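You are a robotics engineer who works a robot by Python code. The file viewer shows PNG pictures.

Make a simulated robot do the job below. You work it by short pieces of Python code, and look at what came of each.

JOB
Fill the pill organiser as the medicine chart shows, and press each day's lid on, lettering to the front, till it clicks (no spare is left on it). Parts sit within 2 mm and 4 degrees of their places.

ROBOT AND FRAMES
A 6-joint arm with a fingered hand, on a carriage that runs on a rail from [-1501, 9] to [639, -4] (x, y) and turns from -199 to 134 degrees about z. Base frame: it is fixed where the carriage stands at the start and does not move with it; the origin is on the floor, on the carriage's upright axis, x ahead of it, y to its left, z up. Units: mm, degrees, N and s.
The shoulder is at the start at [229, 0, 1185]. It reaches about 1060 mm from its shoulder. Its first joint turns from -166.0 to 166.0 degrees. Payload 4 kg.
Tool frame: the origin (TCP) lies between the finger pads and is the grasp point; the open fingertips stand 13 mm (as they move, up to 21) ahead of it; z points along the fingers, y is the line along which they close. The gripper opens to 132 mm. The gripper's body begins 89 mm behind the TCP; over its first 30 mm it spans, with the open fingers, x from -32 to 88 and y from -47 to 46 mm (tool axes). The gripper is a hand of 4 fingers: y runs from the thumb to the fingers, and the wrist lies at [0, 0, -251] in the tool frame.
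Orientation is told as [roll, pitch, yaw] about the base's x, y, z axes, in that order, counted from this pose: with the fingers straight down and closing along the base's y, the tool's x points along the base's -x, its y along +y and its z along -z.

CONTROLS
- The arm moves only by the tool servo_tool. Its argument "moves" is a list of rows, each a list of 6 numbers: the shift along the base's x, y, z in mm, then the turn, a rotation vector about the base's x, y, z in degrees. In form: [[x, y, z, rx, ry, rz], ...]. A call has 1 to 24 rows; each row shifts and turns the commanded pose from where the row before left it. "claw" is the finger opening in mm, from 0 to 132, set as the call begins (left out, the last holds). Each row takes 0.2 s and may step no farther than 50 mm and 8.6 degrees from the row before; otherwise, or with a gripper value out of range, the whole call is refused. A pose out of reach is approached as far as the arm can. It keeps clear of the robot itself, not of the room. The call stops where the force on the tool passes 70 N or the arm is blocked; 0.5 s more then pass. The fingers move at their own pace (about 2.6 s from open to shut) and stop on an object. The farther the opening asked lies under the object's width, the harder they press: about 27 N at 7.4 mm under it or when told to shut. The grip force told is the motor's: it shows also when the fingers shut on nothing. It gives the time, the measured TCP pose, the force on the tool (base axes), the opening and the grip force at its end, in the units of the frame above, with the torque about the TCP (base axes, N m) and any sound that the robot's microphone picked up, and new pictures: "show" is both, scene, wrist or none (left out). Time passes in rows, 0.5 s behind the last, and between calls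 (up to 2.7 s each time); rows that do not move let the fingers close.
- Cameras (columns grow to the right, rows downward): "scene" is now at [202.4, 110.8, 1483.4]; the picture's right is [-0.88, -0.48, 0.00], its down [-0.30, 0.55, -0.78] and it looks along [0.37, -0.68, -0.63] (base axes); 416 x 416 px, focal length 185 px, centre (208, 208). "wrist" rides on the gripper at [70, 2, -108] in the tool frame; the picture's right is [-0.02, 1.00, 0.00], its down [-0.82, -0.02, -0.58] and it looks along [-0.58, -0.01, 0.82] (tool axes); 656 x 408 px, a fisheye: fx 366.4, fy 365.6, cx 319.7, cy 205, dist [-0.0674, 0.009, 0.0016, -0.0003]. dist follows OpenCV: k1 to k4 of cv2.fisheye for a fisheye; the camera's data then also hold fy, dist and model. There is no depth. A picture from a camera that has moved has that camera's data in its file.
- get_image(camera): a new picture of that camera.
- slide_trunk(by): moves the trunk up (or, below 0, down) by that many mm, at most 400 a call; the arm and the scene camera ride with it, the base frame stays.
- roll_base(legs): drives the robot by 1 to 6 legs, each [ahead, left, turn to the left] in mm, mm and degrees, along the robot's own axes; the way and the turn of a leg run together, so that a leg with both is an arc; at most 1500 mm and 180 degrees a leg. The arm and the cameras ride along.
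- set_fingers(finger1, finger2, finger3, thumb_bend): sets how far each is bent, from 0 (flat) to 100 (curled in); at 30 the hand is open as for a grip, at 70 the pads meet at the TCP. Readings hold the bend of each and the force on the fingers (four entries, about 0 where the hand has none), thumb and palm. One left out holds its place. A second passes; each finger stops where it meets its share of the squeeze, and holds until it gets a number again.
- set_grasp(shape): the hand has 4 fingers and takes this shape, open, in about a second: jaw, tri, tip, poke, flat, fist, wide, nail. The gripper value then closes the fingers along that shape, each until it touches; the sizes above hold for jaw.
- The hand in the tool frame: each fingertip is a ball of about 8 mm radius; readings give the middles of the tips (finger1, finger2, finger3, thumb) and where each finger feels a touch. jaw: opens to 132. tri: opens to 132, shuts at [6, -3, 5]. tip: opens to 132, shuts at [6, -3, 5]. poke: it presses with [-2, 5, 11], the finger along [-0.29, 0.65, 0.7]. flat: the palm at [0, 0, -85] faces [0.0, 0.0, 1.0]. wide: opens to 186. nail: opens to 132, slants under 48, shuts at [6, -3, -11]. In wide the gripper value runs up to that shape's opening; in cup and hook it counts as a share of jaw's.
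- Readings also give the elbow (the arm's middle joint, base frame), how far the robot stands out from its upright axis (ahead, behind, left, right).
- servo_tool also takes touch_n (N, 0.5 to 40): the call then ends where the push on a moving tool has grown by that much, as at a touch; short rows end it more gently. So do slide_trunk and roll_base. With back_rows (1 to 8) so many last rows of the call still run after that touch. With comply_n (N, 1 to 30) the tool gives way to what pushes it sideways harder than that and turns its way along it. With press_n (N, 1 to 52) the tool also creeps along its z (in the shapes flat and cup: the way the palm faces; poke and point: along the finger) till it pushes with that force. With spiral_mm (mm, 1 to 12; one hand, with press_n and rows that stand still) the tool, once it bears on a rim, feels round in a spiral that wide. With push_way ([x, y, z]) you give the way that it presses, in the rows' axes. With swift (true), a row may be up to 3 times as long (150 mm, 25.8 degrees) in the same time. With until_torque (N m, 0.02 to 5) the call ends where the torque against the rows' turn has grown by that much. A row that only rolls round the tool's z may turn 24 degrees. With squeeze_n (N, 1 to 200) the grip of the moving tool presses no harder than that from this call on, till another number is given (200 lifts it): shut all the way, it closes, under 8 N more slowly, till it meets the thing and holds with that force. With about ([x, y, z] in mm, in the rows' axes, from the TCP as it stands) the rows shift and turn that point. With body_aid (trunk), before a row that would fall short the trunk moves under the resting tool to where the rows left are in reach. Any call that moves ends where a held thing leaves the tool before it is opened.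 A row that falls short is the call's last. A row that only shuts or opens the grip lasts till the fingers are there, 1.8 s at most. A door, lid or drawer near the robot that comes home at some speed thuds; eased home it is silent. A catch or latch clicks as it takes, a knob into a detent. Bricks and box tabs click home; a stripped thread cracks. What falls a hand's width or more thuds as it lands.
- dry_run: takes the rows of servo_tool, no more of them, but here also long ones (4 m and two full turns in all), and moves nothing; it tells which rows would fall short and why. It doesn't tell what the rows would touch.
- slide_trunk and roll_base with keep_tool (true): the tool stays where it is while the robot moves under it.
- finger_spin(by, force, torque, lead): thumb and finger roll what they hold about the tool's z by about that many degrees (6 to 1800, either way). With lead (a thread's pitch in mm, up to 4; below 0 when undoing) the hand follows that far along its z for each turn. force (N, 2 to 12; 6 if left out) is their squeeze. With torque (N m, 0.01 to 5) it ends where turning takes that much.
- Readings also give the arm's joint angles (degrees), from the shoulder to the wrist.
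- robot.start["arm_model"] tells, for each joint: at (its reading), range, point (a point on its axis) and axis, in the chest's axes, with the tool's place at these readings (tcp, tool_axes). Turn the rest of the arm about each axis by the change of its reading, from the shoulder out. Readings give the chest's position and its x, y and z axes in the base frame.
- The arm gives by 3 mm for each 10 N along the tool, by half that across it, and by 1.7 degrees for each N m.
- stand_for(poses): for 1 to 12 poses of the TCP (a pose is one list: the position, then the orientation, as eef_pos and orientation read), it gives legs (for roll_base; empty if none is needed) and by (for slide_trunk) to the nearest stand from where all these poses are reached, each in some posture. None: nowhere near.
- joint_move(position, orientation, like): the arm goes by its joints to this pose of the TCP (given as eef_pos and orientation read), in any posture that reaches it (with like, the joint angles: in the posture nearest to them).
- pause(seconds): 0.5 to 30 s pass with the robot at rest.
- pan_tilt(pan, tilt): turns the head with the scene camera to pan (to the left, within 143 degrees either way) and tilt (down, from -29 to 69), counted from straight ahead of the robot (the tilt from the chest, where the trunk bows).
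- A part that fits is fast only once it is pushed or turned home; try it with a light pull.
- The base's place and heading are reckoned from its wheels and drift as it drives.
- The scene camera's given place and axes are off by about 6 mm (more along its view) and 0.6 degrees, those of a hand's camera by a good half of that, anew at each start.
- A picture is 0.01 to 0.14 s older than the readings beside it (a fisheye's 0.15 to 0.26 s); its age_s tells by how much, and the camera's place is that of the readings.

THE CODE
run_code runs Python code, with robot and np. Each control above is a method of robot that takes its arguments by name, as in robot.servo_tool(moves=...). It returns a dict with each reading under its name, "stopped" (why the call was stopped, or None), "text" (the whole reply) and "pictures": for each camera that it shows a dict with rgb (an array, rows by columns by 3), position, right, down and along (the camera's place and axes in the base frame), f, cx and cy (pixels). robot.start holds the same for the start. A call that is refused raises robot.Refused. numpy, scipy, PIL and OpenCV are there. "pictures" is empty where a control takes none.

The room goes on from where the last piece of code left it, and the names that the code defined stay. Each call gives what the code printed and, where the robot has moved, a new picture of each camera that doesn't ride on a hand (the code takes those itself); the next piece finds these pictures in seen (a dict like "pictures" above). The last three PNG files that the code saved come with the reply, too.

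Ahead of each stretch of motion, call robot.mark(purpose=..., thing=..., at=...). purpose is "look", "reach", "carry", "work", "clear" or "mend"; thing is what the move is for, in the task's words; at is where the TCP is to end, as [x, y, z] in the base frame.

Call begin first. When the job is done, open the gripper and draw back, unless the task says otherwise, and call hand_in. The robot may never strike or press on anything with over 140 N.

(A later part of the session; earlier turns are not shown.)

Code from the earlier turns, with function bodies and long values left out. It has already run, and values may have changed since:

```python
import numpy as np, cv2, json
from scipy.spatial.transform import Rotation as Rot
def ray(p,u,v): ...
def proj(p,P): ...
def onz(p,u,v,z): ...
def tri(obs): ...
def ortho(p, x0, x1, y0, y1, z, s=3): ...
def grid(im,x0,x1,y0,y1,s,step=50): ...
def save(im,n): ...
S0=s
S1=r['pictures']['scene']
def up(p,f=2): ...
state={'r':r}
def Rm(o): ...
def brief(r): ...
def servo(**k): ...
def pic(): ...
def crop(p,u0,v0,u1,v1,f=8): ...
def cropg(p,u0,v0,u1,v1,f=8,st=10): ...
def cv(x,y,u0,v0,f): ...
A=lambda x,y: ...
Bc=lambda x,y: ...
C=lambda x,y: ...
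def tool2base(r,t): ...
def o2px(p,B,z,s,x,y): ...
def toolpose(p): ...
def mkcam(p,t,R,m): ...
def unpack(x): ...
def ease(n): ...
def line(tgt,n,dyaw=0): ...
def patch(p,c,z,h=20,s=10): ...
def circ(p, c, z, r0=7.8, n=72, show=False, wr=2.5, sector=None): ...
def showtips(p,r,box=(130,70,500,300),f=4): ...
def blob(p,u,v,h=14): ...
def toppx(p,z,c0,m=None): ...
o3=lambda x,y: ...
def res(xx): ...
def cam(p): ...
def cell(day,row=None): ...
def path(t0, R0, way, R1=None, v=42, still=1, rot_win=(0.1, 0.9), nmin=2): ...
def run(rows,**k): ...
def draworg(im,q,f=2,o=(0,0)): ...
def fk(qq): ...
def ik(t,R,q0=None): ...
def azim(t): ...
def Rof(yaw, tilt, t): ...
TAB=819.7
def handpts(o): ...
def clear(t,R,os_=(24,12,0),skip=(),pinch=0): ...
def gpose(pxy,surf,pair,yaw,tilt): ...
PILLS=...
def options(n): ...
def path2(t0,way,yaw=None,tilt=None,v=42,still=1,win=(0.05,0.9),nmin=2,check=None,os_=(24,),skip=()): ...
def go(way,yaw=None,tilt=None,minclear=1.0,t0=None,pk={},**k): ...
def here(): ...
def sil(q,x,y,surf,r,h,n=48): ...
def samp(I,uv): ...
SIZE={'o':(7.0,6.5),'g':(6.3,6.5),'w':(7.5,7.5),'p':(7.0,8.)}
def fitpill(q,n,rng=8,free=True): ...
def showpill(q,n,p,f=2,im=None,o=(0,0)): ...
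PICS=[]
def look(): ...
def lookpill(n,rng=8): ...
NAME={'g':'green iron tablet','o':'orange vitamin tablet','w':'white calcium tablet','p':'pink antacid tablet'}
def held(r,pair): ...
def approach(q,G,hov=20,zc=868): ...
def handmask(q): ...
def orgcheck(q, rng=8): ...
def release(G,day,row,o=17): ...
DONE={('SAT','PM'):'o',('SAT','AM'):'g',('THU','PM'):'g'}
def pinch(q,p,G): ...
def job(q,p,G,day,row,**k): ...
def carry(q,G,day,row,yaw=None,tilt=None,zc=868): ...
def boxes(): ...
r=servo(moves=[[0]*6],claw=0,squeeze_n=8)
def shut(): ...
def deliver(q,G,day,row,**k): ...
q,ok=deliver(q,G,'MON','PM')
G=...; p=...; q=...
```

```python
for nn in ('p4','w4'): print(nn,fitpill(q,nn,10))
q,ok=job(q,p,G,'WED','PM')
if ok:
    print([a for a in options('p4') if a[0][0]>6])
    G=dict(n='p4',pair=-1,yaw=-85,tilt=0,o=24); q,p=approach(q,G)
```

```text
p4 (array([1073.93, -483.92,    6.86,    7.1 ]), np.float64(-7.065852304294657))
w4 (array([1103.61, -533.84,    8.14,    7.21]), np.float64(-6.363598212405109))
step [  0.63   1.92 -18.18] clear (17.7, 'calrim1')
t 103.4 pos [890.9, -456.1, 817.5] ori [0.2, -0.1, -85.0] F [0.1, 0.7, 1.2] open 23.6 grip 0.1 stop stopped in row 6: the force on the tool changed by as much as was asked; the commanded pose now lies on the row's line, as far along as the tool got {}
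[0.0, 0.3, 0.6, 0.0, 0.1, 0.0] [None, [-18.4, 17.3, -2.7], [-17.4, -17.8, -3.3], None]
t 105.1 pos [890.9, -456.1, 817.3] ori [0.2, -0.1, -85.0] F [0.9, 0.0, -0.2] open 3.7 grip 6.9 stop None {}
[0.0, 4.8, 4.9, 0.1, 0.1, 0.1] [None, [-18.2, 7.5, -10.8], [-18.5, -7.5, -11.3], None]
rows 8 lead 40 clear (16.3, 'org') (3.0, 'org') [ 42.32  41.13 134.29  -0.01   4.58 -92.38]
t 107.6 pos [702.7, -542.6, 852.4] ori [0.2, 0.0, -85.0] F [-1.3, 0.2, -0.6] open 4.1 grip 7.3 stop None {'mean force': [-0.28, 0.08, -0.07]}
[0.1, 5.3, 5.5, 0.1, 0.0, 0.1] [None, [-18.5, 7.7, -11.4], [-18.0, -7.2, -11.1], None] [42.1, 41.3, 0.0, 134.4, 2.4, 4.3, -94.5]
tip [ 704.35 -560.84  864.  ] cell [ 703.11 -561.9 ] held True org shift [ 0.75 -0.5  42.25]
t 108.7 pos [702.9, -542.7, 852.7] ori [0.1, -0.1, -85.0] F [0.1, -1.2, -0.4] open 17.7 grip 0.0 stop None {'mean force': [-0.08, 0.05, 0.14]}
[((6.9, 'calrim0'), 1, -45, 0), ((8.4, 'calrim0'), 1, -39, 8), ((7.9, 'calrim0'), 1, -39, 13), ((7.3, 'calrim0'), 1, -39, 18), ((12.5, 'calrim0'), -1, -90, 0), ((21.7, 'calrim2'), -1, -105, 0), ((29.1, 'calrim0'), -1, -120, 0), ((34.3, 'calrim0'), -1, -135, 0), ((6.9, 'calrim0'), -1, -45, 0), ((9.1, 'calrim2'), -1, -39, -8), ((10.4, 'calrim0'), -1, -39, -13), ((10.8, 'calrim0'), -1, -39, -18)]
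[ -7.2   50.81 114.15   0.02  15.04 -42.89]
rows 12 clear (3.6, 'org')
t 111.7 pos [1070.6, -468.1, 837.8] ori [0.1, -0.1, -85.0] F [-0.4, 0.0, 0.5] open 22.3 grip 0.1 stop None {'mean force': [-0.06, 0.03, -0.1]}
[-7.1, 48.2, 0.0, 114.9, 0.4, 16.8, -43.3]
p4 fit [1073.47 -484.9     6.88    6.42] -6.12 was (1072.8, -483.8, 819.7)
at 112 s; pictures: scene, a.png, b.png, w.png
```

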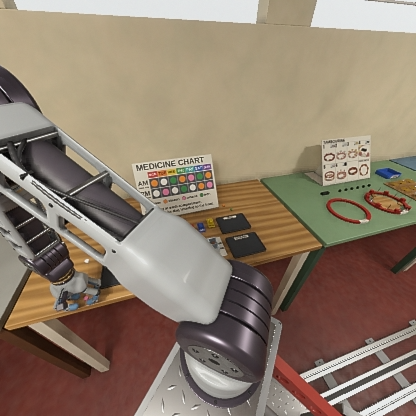

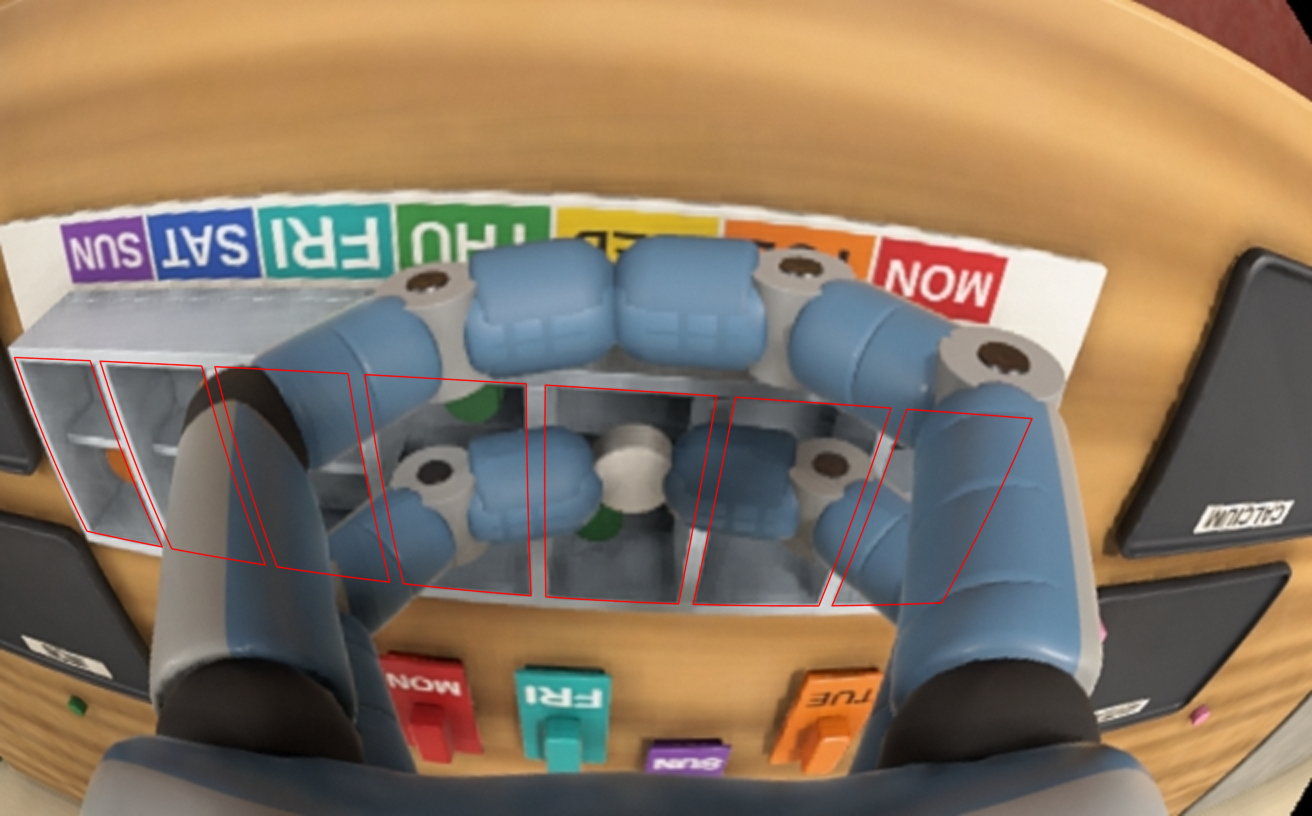

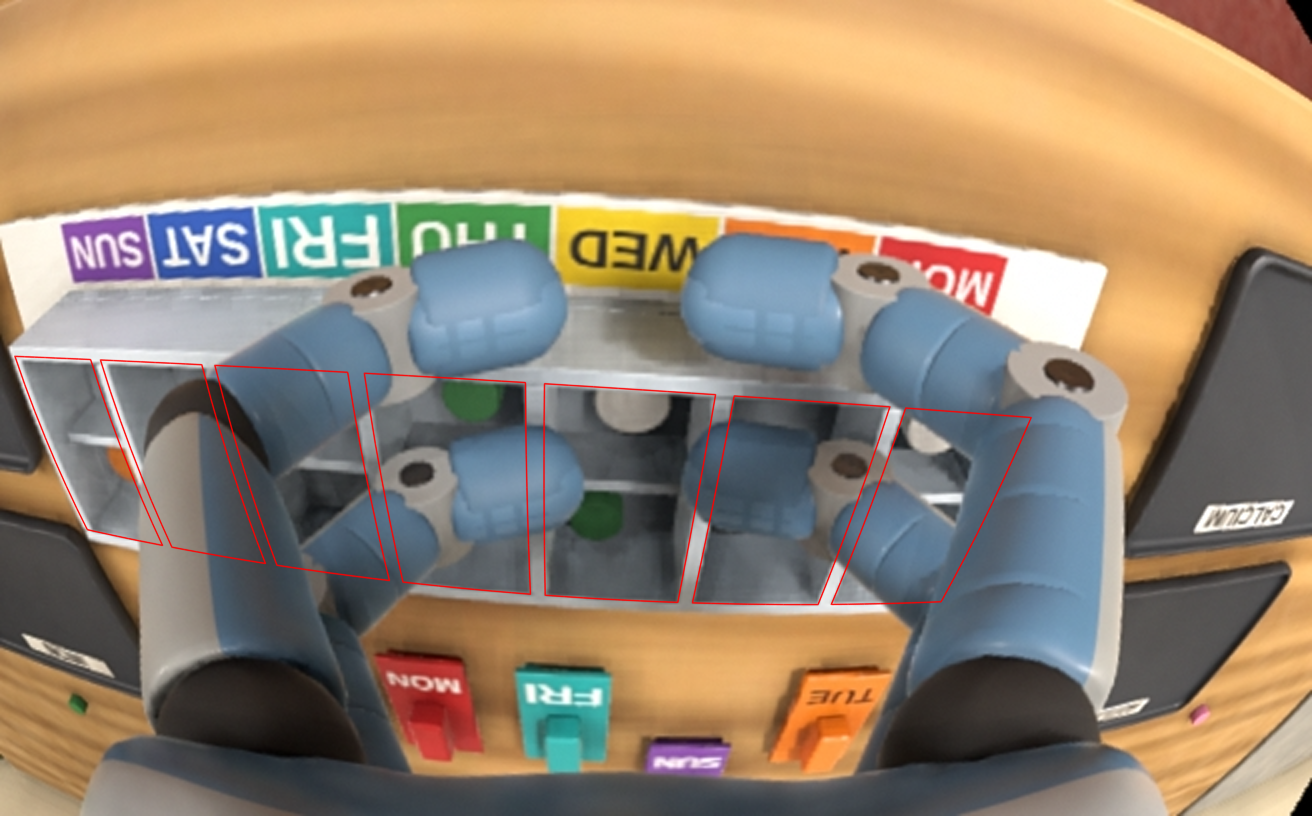

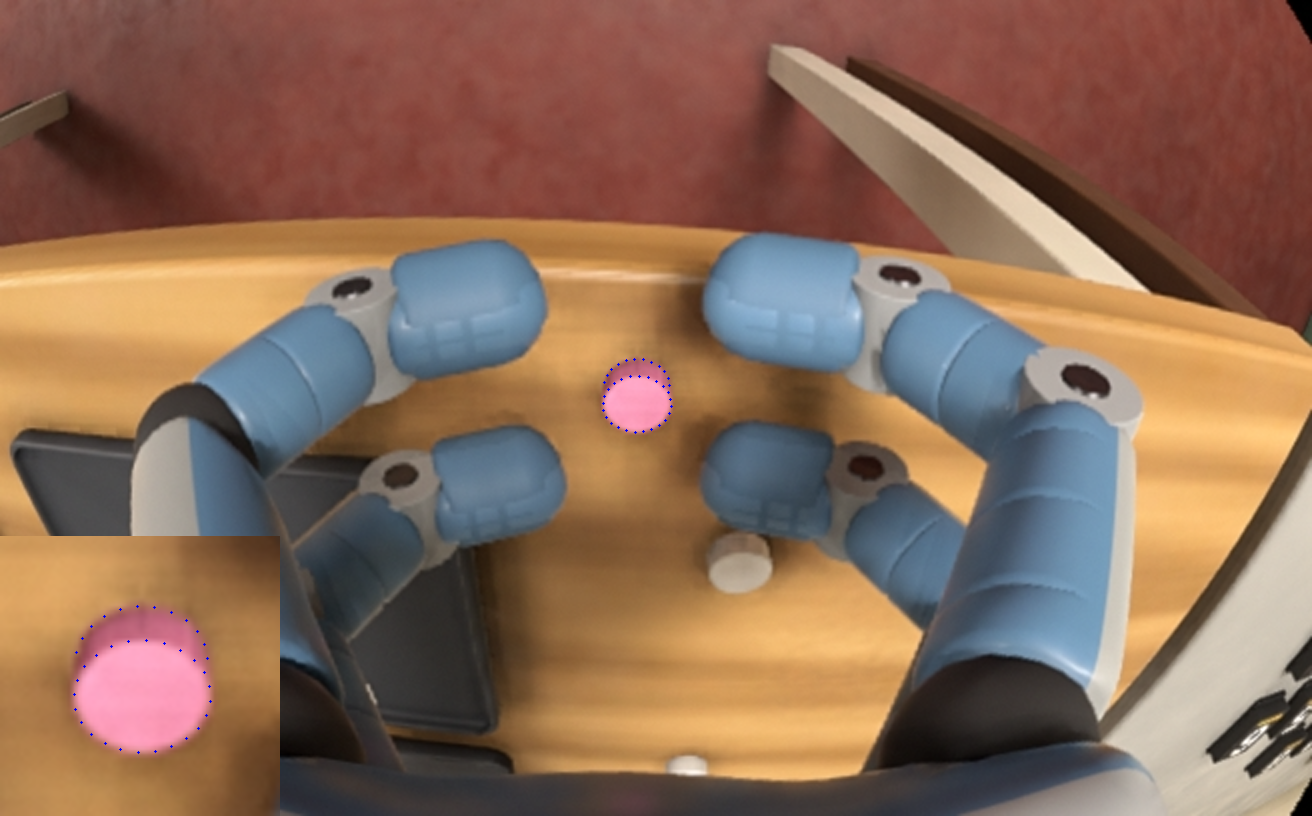

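```python
SIZE['p']=(6.9,6.6)
pp,sc=fitpill(q,'w4'); print(pp,sc); PILLS['w4']=(pp[0],pp[1],TAB)
q,ok=job(q,p,G,'TUE','PM')
if ok:
    G=dict(n='w4',pair=1,yaw=-80,tilt=0,o=26); q,p=approach(q,G)
```

```text
[1102.43 -534.2     7.88    6.87] -4.882505653787964
step [  0.82   1.67 -20.33] clear (9.6, 'calrim2')
t 113.6 pos [1071.5, -465.1, 817.2] ori [0.1, -0.1, -85.0] F [-0.1, 0.1, 0.6] open 22.4 grip 0.1 stop stopped in row 6: the force on the tool changed by as much as was asked; the commanded pose now lies on the row's line, as far along as the tool got {}
[0.1, 0.0, 0.6, 0.0, 0.1, 0.0] [None, None, [-17.9, -17.3, -3.4], None]
t 115.5 pos [1071.1, -464.8, 817.2] ori [0.2, -0.1, -85.0] F [0.8, -1.1, 0.1] open 3.3 grip 6.9 stop None {}
[0.1, 5.4, 5.3, 0.1, 0.1, 0.1] [None, [-17.8, 6.9, -11.2], [-17.5, -5.8, -9.9], None]
rows 12 lead 40 clear (15.9, 'org') (3.0, 'org') [ 37.2   41.26 133.58  -0.01   5.15 -87.26]
t 118.7 pos [735.2, -543.6, 854.3] ori [0.2, -0.1, -85.0] F [-1.0, -0.3, -0.1] open 2.9 grip 7.1 stop None {'mean force': [-0.42, -0.53, -0.04]}
[0.0, 5.3, 5.2, 0.0, 0.0, 0.0] [None, [-17.4, 6.3, -10.7], [-16.7, -5.7, -10.7], None] [37.2, 41.3, 0.0, 133.7, 2.2, 5.0, -89.3]
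tip [ 737.09 -562.07  864.8 ] cell [ 737.36 -562.5 ] held True org shift [ 1.5  -0.5  47.17]
t 119.7 pos [735.3, -543.4, 854.2] ori [0.2, -0.1, -85.0] F [-0.3, 0.0, -0.3] open 16.0 grip 0.0 stop None {'mean force': [-0.16, 0.24, -0.16]}
[ -2.5   55.74  98.58   0.01  25.69 -52.58]
rows 12 clear (4.0, 'org')
t 122.6 pos [1104.6, -551.5, 837.2] ori [0.0, 0.1, -80.1] F [0.6, 0.5, 0.6] open 24.3 grip 0.0 stop None {'mean force': [0.1, -0.24, -0.11]}
[-2.6, 53.6, 0.0, 99.1, 0.2, 27.5, -52.5]
w4 fit [1101.95 -532.46    7.89    6.26] -6.5 was (np.float64(1102.4286893205074), np.float64(-534.2017676251469), 819.7)
at 123 s; pictures: scene, a.png, b.png, w.png
```

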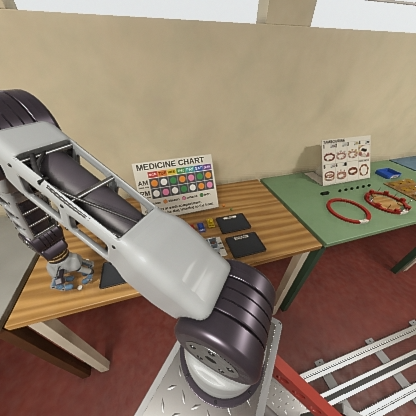

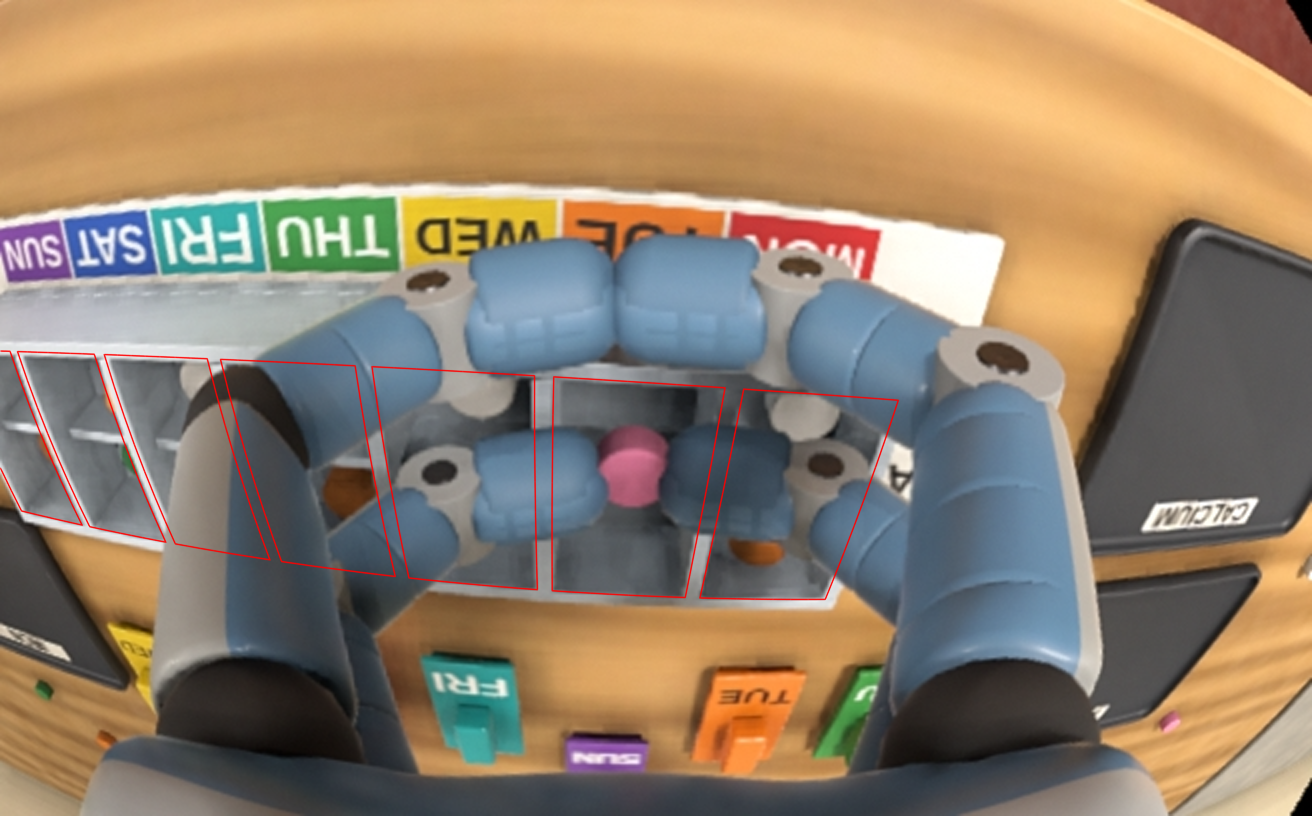

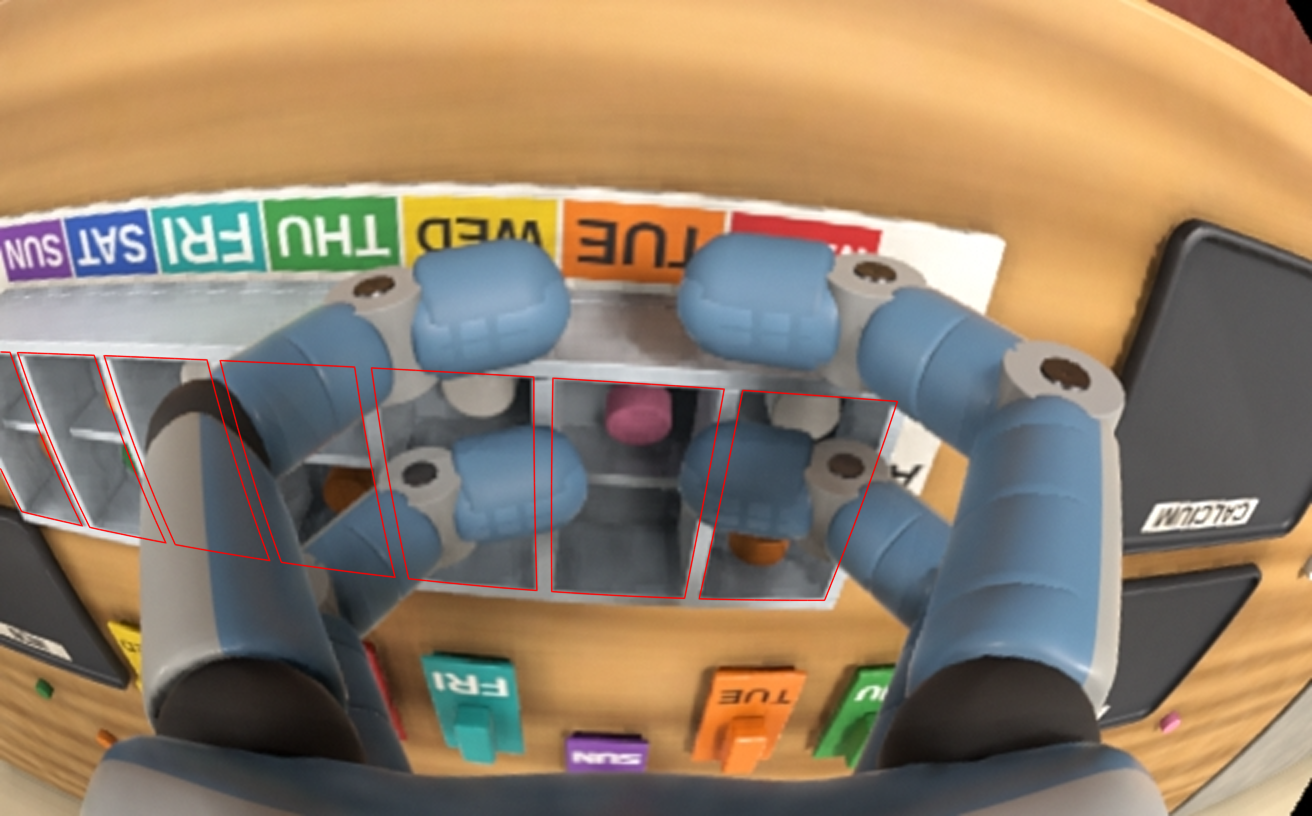

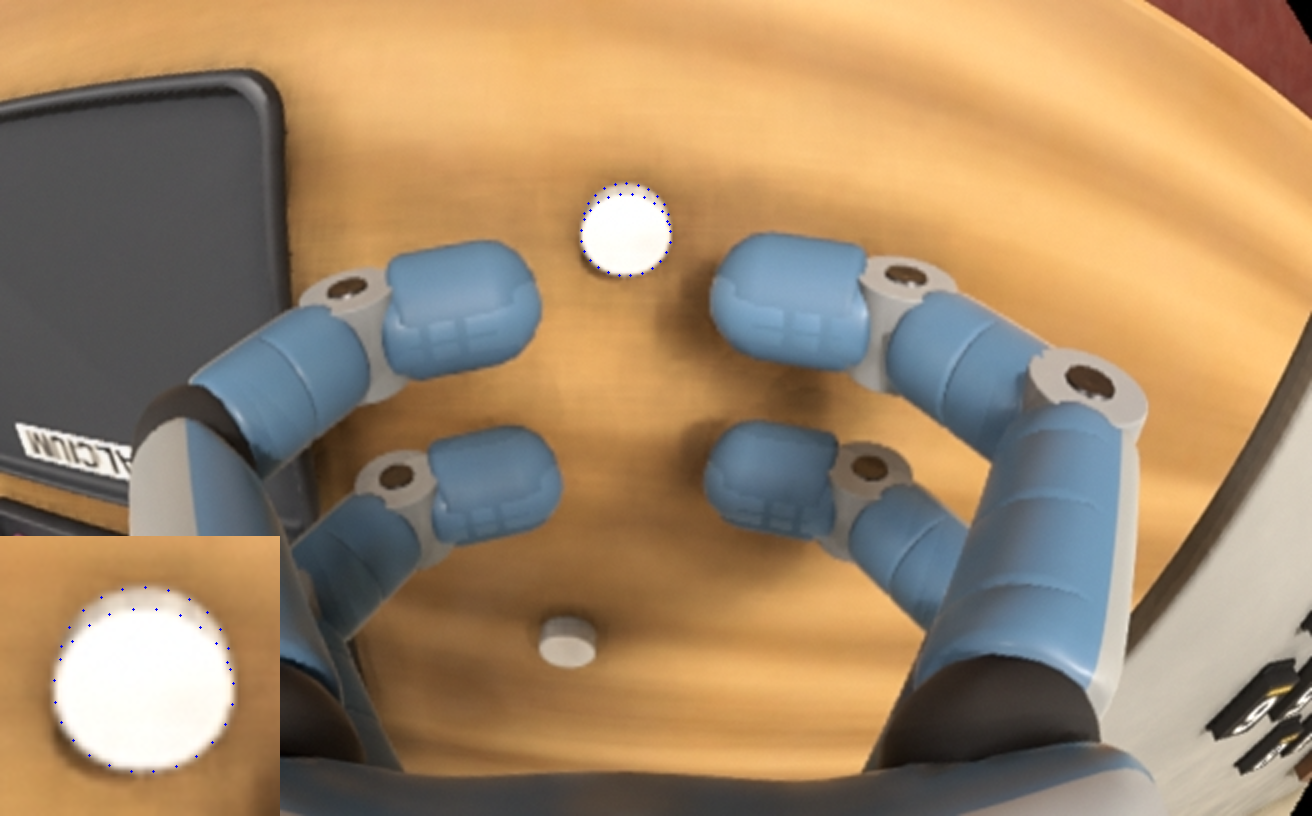

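```python
q,ok=job(q,p,G,'TUE','AM')
PILLS['p3']=(1078,-789,TAB); PILLS['p2']=(866,-803,TAB)
for nn in ('p3','p2'):
    for pp in PICS[-12:]:
        f_,sc=fitpill(cam(pp),nn,7) if np.linalg.norm(cam(pp)['t'][:2]-[730,-570])<80 else (0,0)
        if sc<-4: print(nn,f_,sc)
if ok:
    print([a for a in options('p3') if a[0][0]>6])
    G=dict(n='p3',pair=1,yaw=-80,tilt=0,o=24); q,p=approach(q,G)
```

```text
step [ -0.59   2.32 -19.75] clear (22.3, 'calrim0')
t 124.4 pos [1105.1, -549.5, 817.0] ori [0.0, 0.1, -80.1] F [0.2, -1.1, 1.4] open 24.2 grip 0.0 stop stopped in row 6: the force on the tool changed by as much as was asked; the commanded pose now lies on the row's line, as far along as the tool got {}
[0.1, 0.3, 0.3, 0.0, 0.0, 0.0] [None, None, [-20.3, -17.1, -2.5], None]
t 125.9 pos [1105.3, -550.6, 814.2] ori [0.0, 0.1, -80.1] F [-0.1, 0.3, 1.7] open 6.7 grip 7.3 stop None {}
[4.5, 0.0, 0.1, 0.1, 5.2, 0.1] [[19.0, 6.7, -9.9], None, None, [18.7, -8.8, -10.3]]
rows 12 lead 40 clear (16.1, 'org') (3.0, 'org') [ 37.81  43.94 122.5    0.    13.57 -92.88]
t 129.2 pos [739.8, -610.2, 855.9] ori [0.1, 0.1, -80.1] F [0.4, -0.4, -0.1] open 5.8 grip 2.4 stop None {'mean force': [-0.07, 0.08, -0.6]}
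[3.3, 0.0, 0.0, 0.0, 3.3, 0.0] [[18.9, 6.7, -9.4], None, None, [18.9, -8.1, -10.3]] [37.7, 43.9, 0.0, 122.5, 0.3, 13.8, -93.0]
tip [ 736.07 -592.39  866.49] cell [ 736.82 -593.09] held True org shift [-0.25  0.   48.8 ]
t 130.7 pos [740.1, -610.1, 855.9] ori [0.0, 0.1, -80.1] F [-0.1, 0.3, 0.1] open 17.6 grip 0.0 stop None {'mean force': [-0.15, -0.28, 0.05]}
p3 [1079.52 -790.98    6.12    7.42] -6.140900607412429
p3 [1079.62 -791.34    6.11    7.39] -6.374006755139605
p3 [1079.65 -791.67    6.18    7.46] -6.283701774892911
p3 [1080.4  -792.25    6.47    7.37] -6.23096524440376
p3 [1078.41 -790.7     6.47    7.19] -6.430609775094715
p3 [1079.43 -791.43    6.55    7.35] -6.454247819598462
p2 [ 848.14 -789.81    1.09    0.06] -5.506708377469464
p2 [ 850.79 -777.66    0.14    4.8 ] -5.445487296401431
p2 [ 861.01 -806.9     0.09    1.43] -4.500285182078715
p2 [ 864.76 -803.16    4.23    7.45] -5.744580451707305
[((18.2, 'antrim0'), 1, -90, 0), ((10.1, 'antrim0'), 1, -105, 0), ((27.9, 'antrim3'), 1, -75, 0), ((7.0, 'antrim0'), 1, -120, 0), ((36.2, 'antrim3'), 1, -60, 0), ((11.3, 'antrim0'), 1, -135, 0), ((41.7, 'antrim0'), 1, -45, 0), ((36.1, 'antrim3'), 1, -58, 8), ((35.3, 'antrim0'), 1, -58, 13), ((34.6, 'antrim3'), 1, -58, 18), ((10.1, 'antrim0'), -1, -105, 0), ((7.0, 'antrim0'), -1, -120, 0), ((11.3, 'antrim0'), -1, -135, 0), ((6.7, 'antrim3'), -1, -58, -13), ((9.2, 'antrim0'), -1, -58, -18)]
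[ 13.2   76.13  48.13   0.    55.73 -68.27]
rows 13 clear (5.5, 'org')
t 133.8 pos [1080.5, -807.4, 837.0] ori [0.0, 0.1, -80.2] F [0.2, 0.4, 0.5] open 22.0 grip 0.1 stop None {'mean force': [-0.37, 0.07, -0.54]}
[13.1, 74.2, 0.0, 48.9, 0.1, 57.0, -68.1]
p3 fit [1078.23 -792.32    6.83    6.32] -6.08 was (1078, -789, 819.7)
at 134 s; pictures: scene, a.png, b.png, w.png
```

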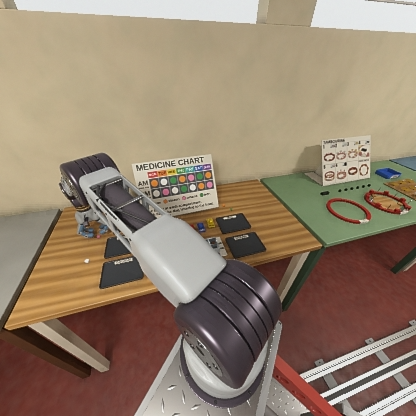

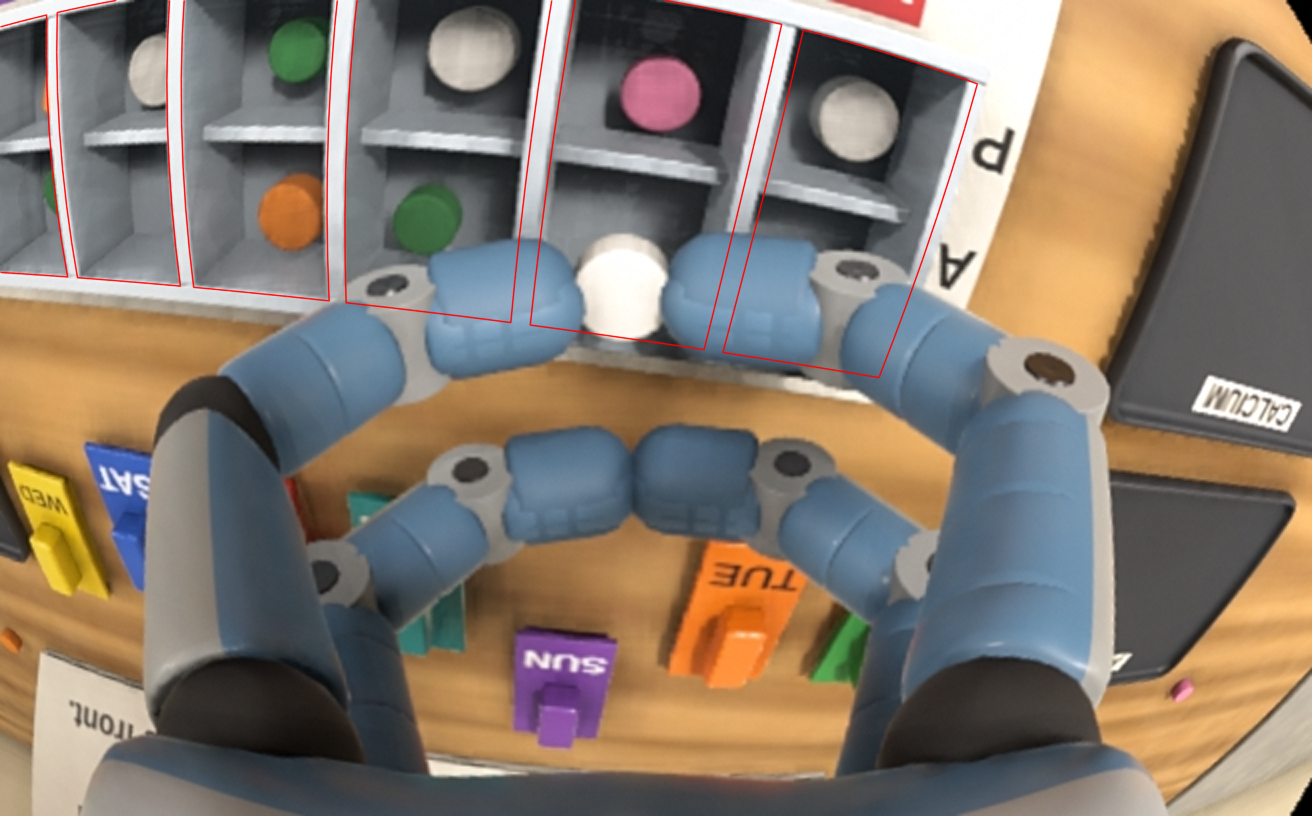

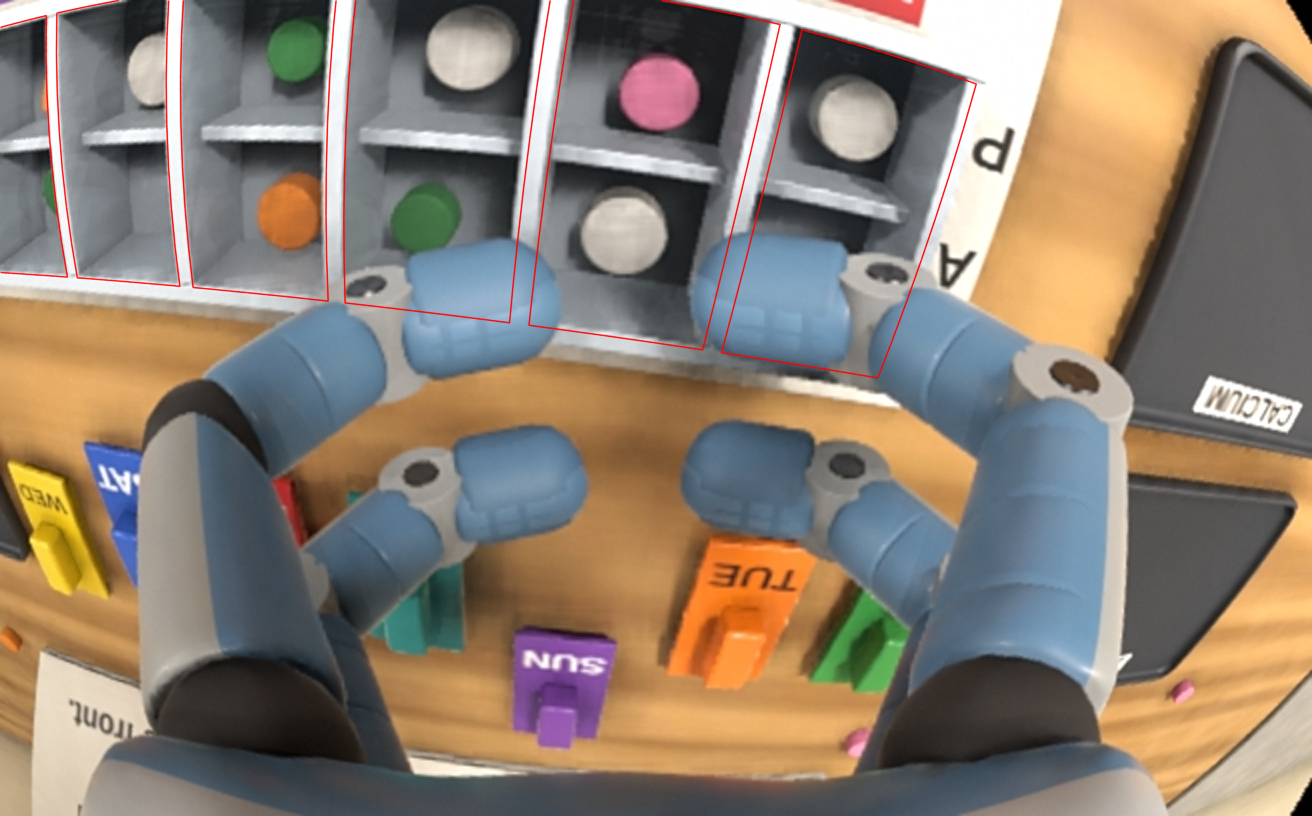

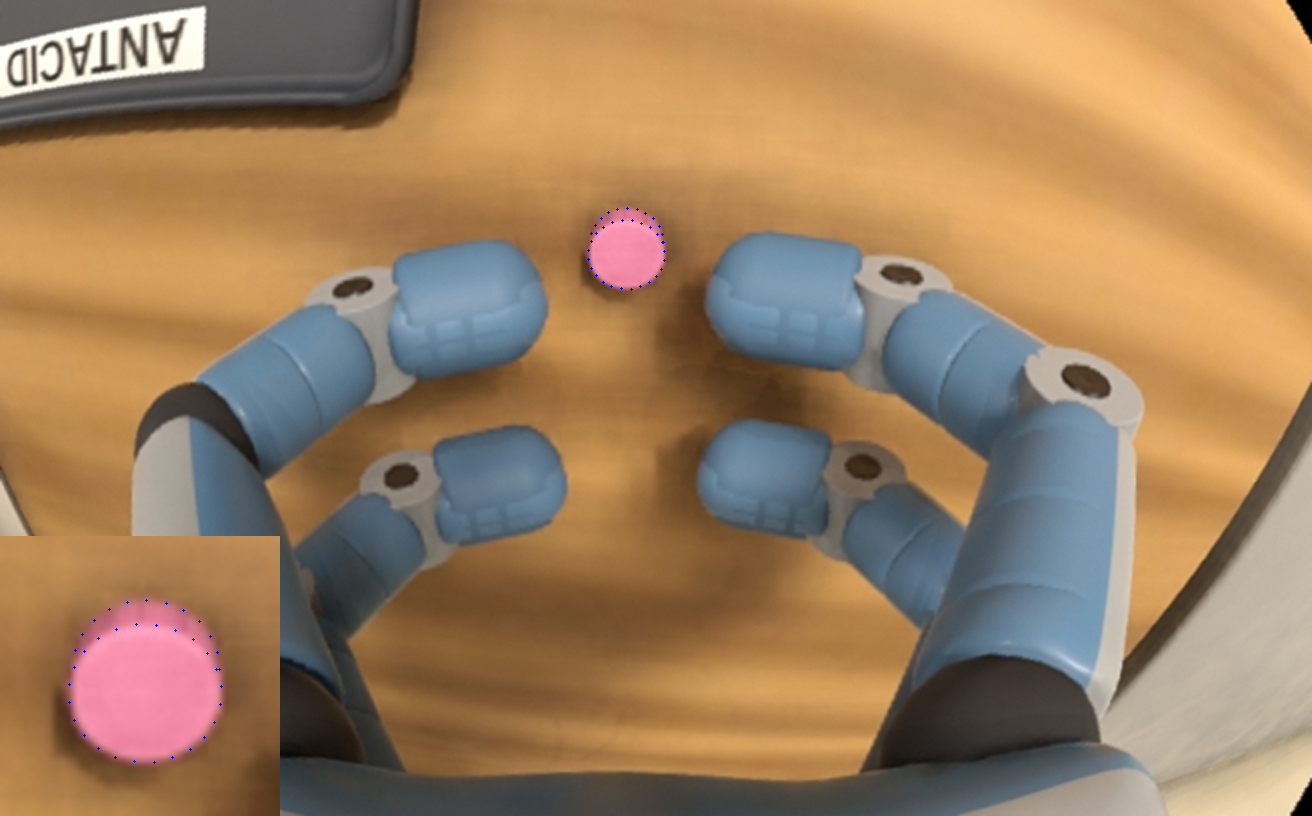

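```python
q,ok=job(q,p,G,'SUN','PM',yaw=-92)
print('chart top-left',tri([(S0,90+659/6-.5,110+159/6-.5),(S1,125+6.5-.5,145+19.2-.5)]))
print('chart bottom-left',tri([(S0,90+600/6-.5,110+417/6-.5),(S1,125+19.3-.5,145+77-.5)]))
B7=(780,960,-880,-640); ims=[]
for pp in PICS:
    c=cam(pp); u=proj(c,[866,-803,823])
    if 5<u[0]<650 and 5<u[1]<385:
        f_,sc=fitpill(c,'p2',6)
        if sc<-5.3 and 5.8<f_[2]<8: print(c['t'],f_,sc); ims.append(grid(ortho(c,*B7,TAB+3,2.5),*B7,2.5,20))
if ims: save(np.hstack(ims[:3]),'c.png')
```

```text
step [  0.13  -1.6  -20.34] clear (26.8, 'antrim3')
t 135.6 pos [1081.1, -809.7, 818.8] ori [0.0, 0.1, -80.1] F [0.1, 0.6, 0.1] open 23.8 grip 0.0 stop stopped in row 6: the force on the tool changed by as much as was asked; the commanded pose now lies on the row's line, as far along as the tool got {}
[0.2, 0.1, 0.0, 0.0, 0.0, 0.0] None
t 137.3 pos [1081.0, -809.8, 816.0] ori [0.1, 0.2, -80.1] F [-0.3, -0.5, 2.9] open 5.9 grip 8.0 stop None {'mean force': [0.41, 0.15, 2.94]}
[8.5, 0.1, 0.0, 0.0, 7.6, 0.0] [[19.0, 7.3, -8.9], None, None, [19.6, -7.5, -10.5]]
rows 17 lead 40 clear (15.9, 'org') (3.0, 'org') [  60.95   43.03  125.83    0.01   11.14 -104.03]
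t 141.6 pos [563.3, -578.0, 853.5] ori [0.1, 0.0, -91.9] F [-0.3, 0.8, 0.3] open 4.5 grip 3.1 stop None {'mean force': [-0.37, -0.06, 0.82]}
[3.9, 0.1, 0.0, 0.0, 4.6, 0.1] [[18.8, 6.3, -10.3], None, None, [19.7, -8.5, -9.1]] [61.1, 43.2, 0.0, 125.9, 0.4, 10.9, -104.6]
tip [ 564.59 -559.08  864.06] cell [ 566.13 -559.51] held True org shift [-0.75 -0.25 57.07]
t 143.1 pos [563.5, -578.2, 853.6] ori [0.1, 0.0, -91.9] F [0.0, -0.6, 0.5] open 17.6 grip 0.1 stop None {'mean force': [-0.11, 0.19, 0.26]}
chart top-left (array([ 865.93, -989.34, 1072.69]), [array([ 0.1, -0.5]), array([0.1, 0.6])])
chart bottom-left (array([ 862.89, -834.31,  819.06]), [array([ 0.2, -0.4]), array([-0. ,  0.6])])
[ 596.87 -610.95  859.27] [ 865.95 -801.91    6.56    7.12] -6.573218266766356
[ 596.95 -611.38  859.76] [ 868.45 -805.77    6.69    7.07] -6.241034345478257
[ 634.84 -581.06  853.89] [ 868.64 -804.28    6.49    6.93] -6.092384851881753
[ 634.89 -581.02  853.89] [ 872.9  -809.36    6.46    4.72] -5.91941495902382
[1105.49 -551.52  836.95] [ 872.64 -798.88    6.4     7.  ] -5.725969747051863
[ 563.95 -578.38  853.07] [ 867.99 -804.48    6.6     7.08] -6.478574212746975
[ 564.14 -578.58  853.12] [ 869.35 -805.29    6.49    7.22] -6.349156105872973
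at 143 s; pictures: scene, a.png, b.png, c.png
```

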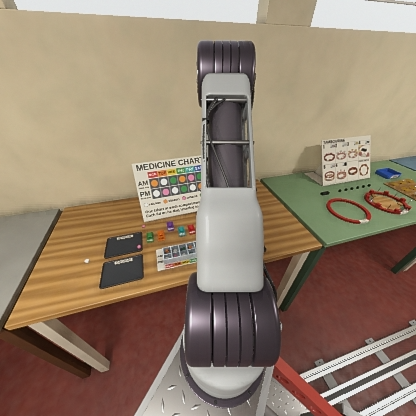

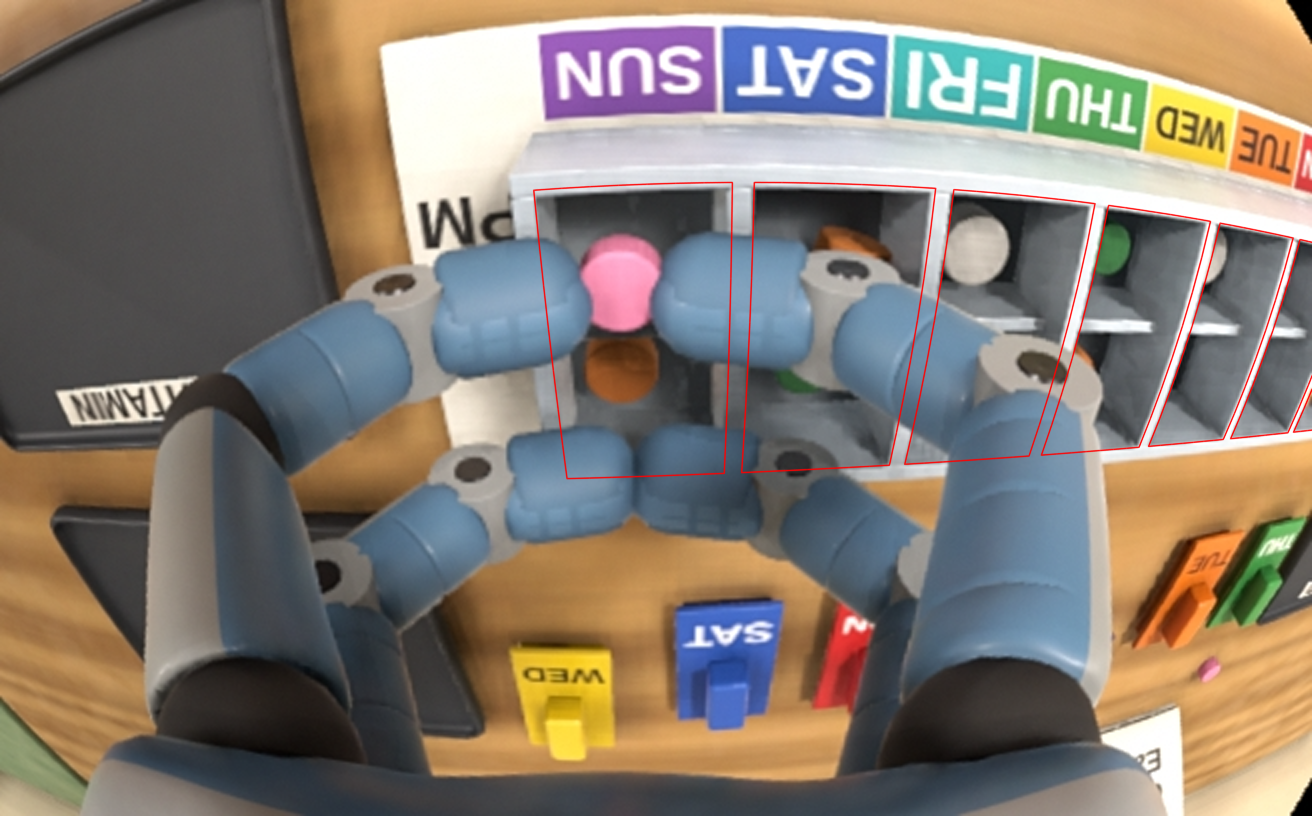

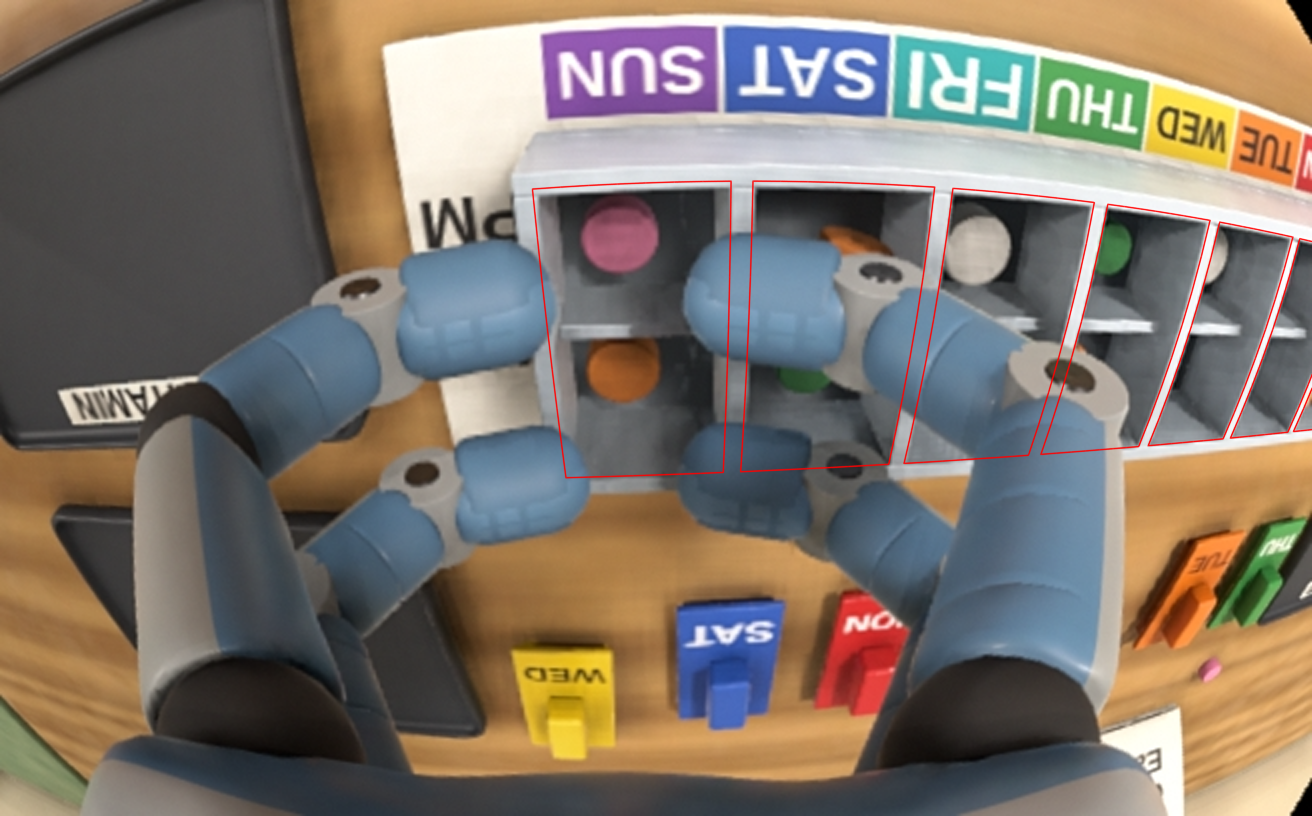

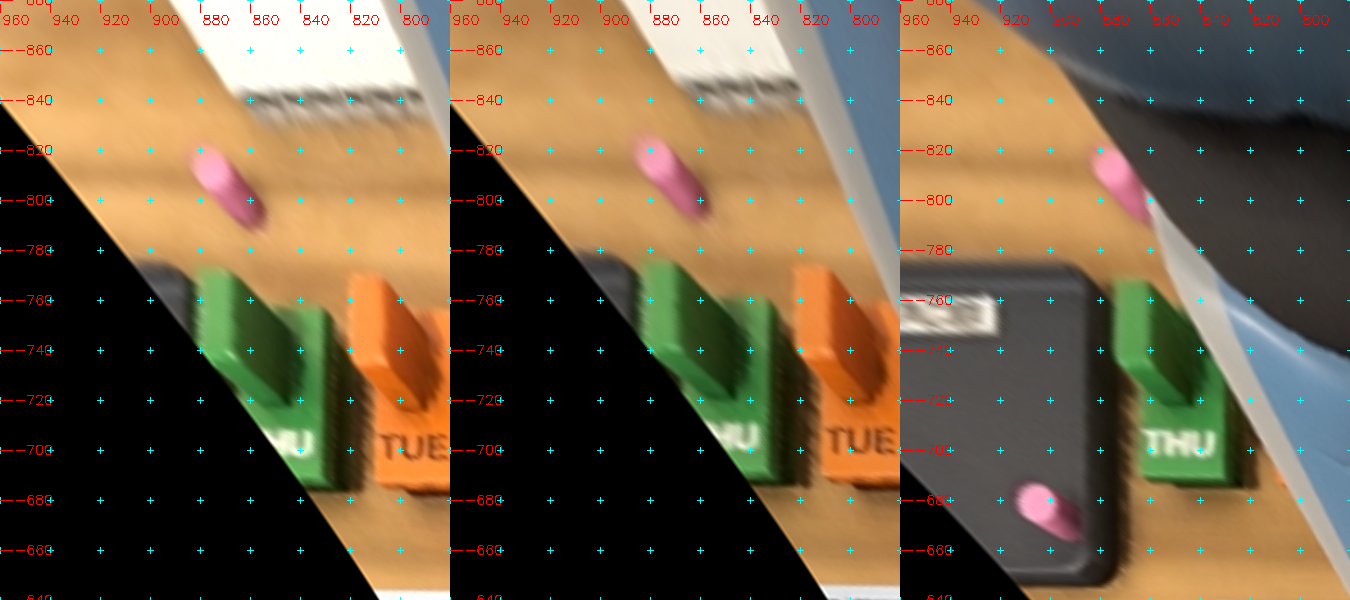

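```python
def Rof(yaw,tilt,t):
    a=np.radians(yaw); ax=np.array([np.sin(a),-np.cos(a),0])
    return Rot.from_rotvec(ax*np.radians(tilt)).as_matrix()@Rm([0,0,yaw])
_boxes3=boxes
def boxes():
    b=_boxes3(); b['chart']=(655,-896,212,55,835,1.9); b['chart2']=(655,-905,212,55,870,1.9); b['chart3']=(655,-926,212,55,930,1.9); b['chart4']=(655,-960,212,55,1075,1.9)
    for k,(dx,dy,hx,hy) in enumerate([(78,0,2,60),(-78,0,2,60),(0,58,80,2),(0,-58,80,2)]): b['antrim%d'%k]=(957+dx,-706+dy,hx,hy,827,0)
    b['ant']=(957,-706,80,60,823.2,0); return b
PILLS['p2']=(866.5,-803,TAB)
for y_ in (-85,-90,-95,-100):
    for tl in (-12,-16):
        t,R=gpose(PILLS['p2'][:2],TAB,-1,y_,tl); print(y_,tl,clear(t,R),ik(t,R))
G=dict(n='p2',pair=-1,yaw=-95,tilt=-15,o=24); q,p=approach(q,G,hov=22)
```

```text
-85 -12 (0.2, 'antrim3') [ 29.5   67.28  69.01   2.62  55.54 -81.27]
-85 -16 (2.7, 'antrim3') [ 29.74  69.66  63.88   3.16  62.25 -81.67]
-90 -12 (0.4, 'antrim3') [ 29.73  67.21  69.2    3.81  55.24 -77.29]
-90 -16 (2.9, 'antrim3') [ 30.08  69.54  64.18   4.6   61.85 -77.87]
-95 -12 (0.6, 'antrim3') [ 29.95  67.1   69.45   4.99  54.85 -73.3 ]
-95 -16 (3.1, 'antrim3') [ 30.41  69.37  64.58   6.03  61.31 -74.08]
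-100 -12 (0.9, 'antrim1') [ 30.16  66.97  69.76   6.16  54.34 -69.31]
-100 -16 (3.4, 'antrim1') [ 30.73  69.16  65.08   7.45  60.63 -70.3 ]
[ 30.29  68.78  65.83   5.78  59.68 -73.91]
rows 12 clear (3.4, 'org')
t 146.0 pos [870.2, -781.8, 844.2] ori [0.2, 15.0, -95.0] F [-0.8, 0.1, -0.4] open 22.6 grip 0.2 stop None {'mean force': [-0.41, -0.65, 0.03]}
[30.1, 66.5, 0.0, 67.0, 5.9, 60.7, -73.7]
p2 fit [ 868.99 -803.04    6.83    6.05] -5.9 was (866.5, -803, 819.7)
at 146 s; pictures: scene, w.png
```

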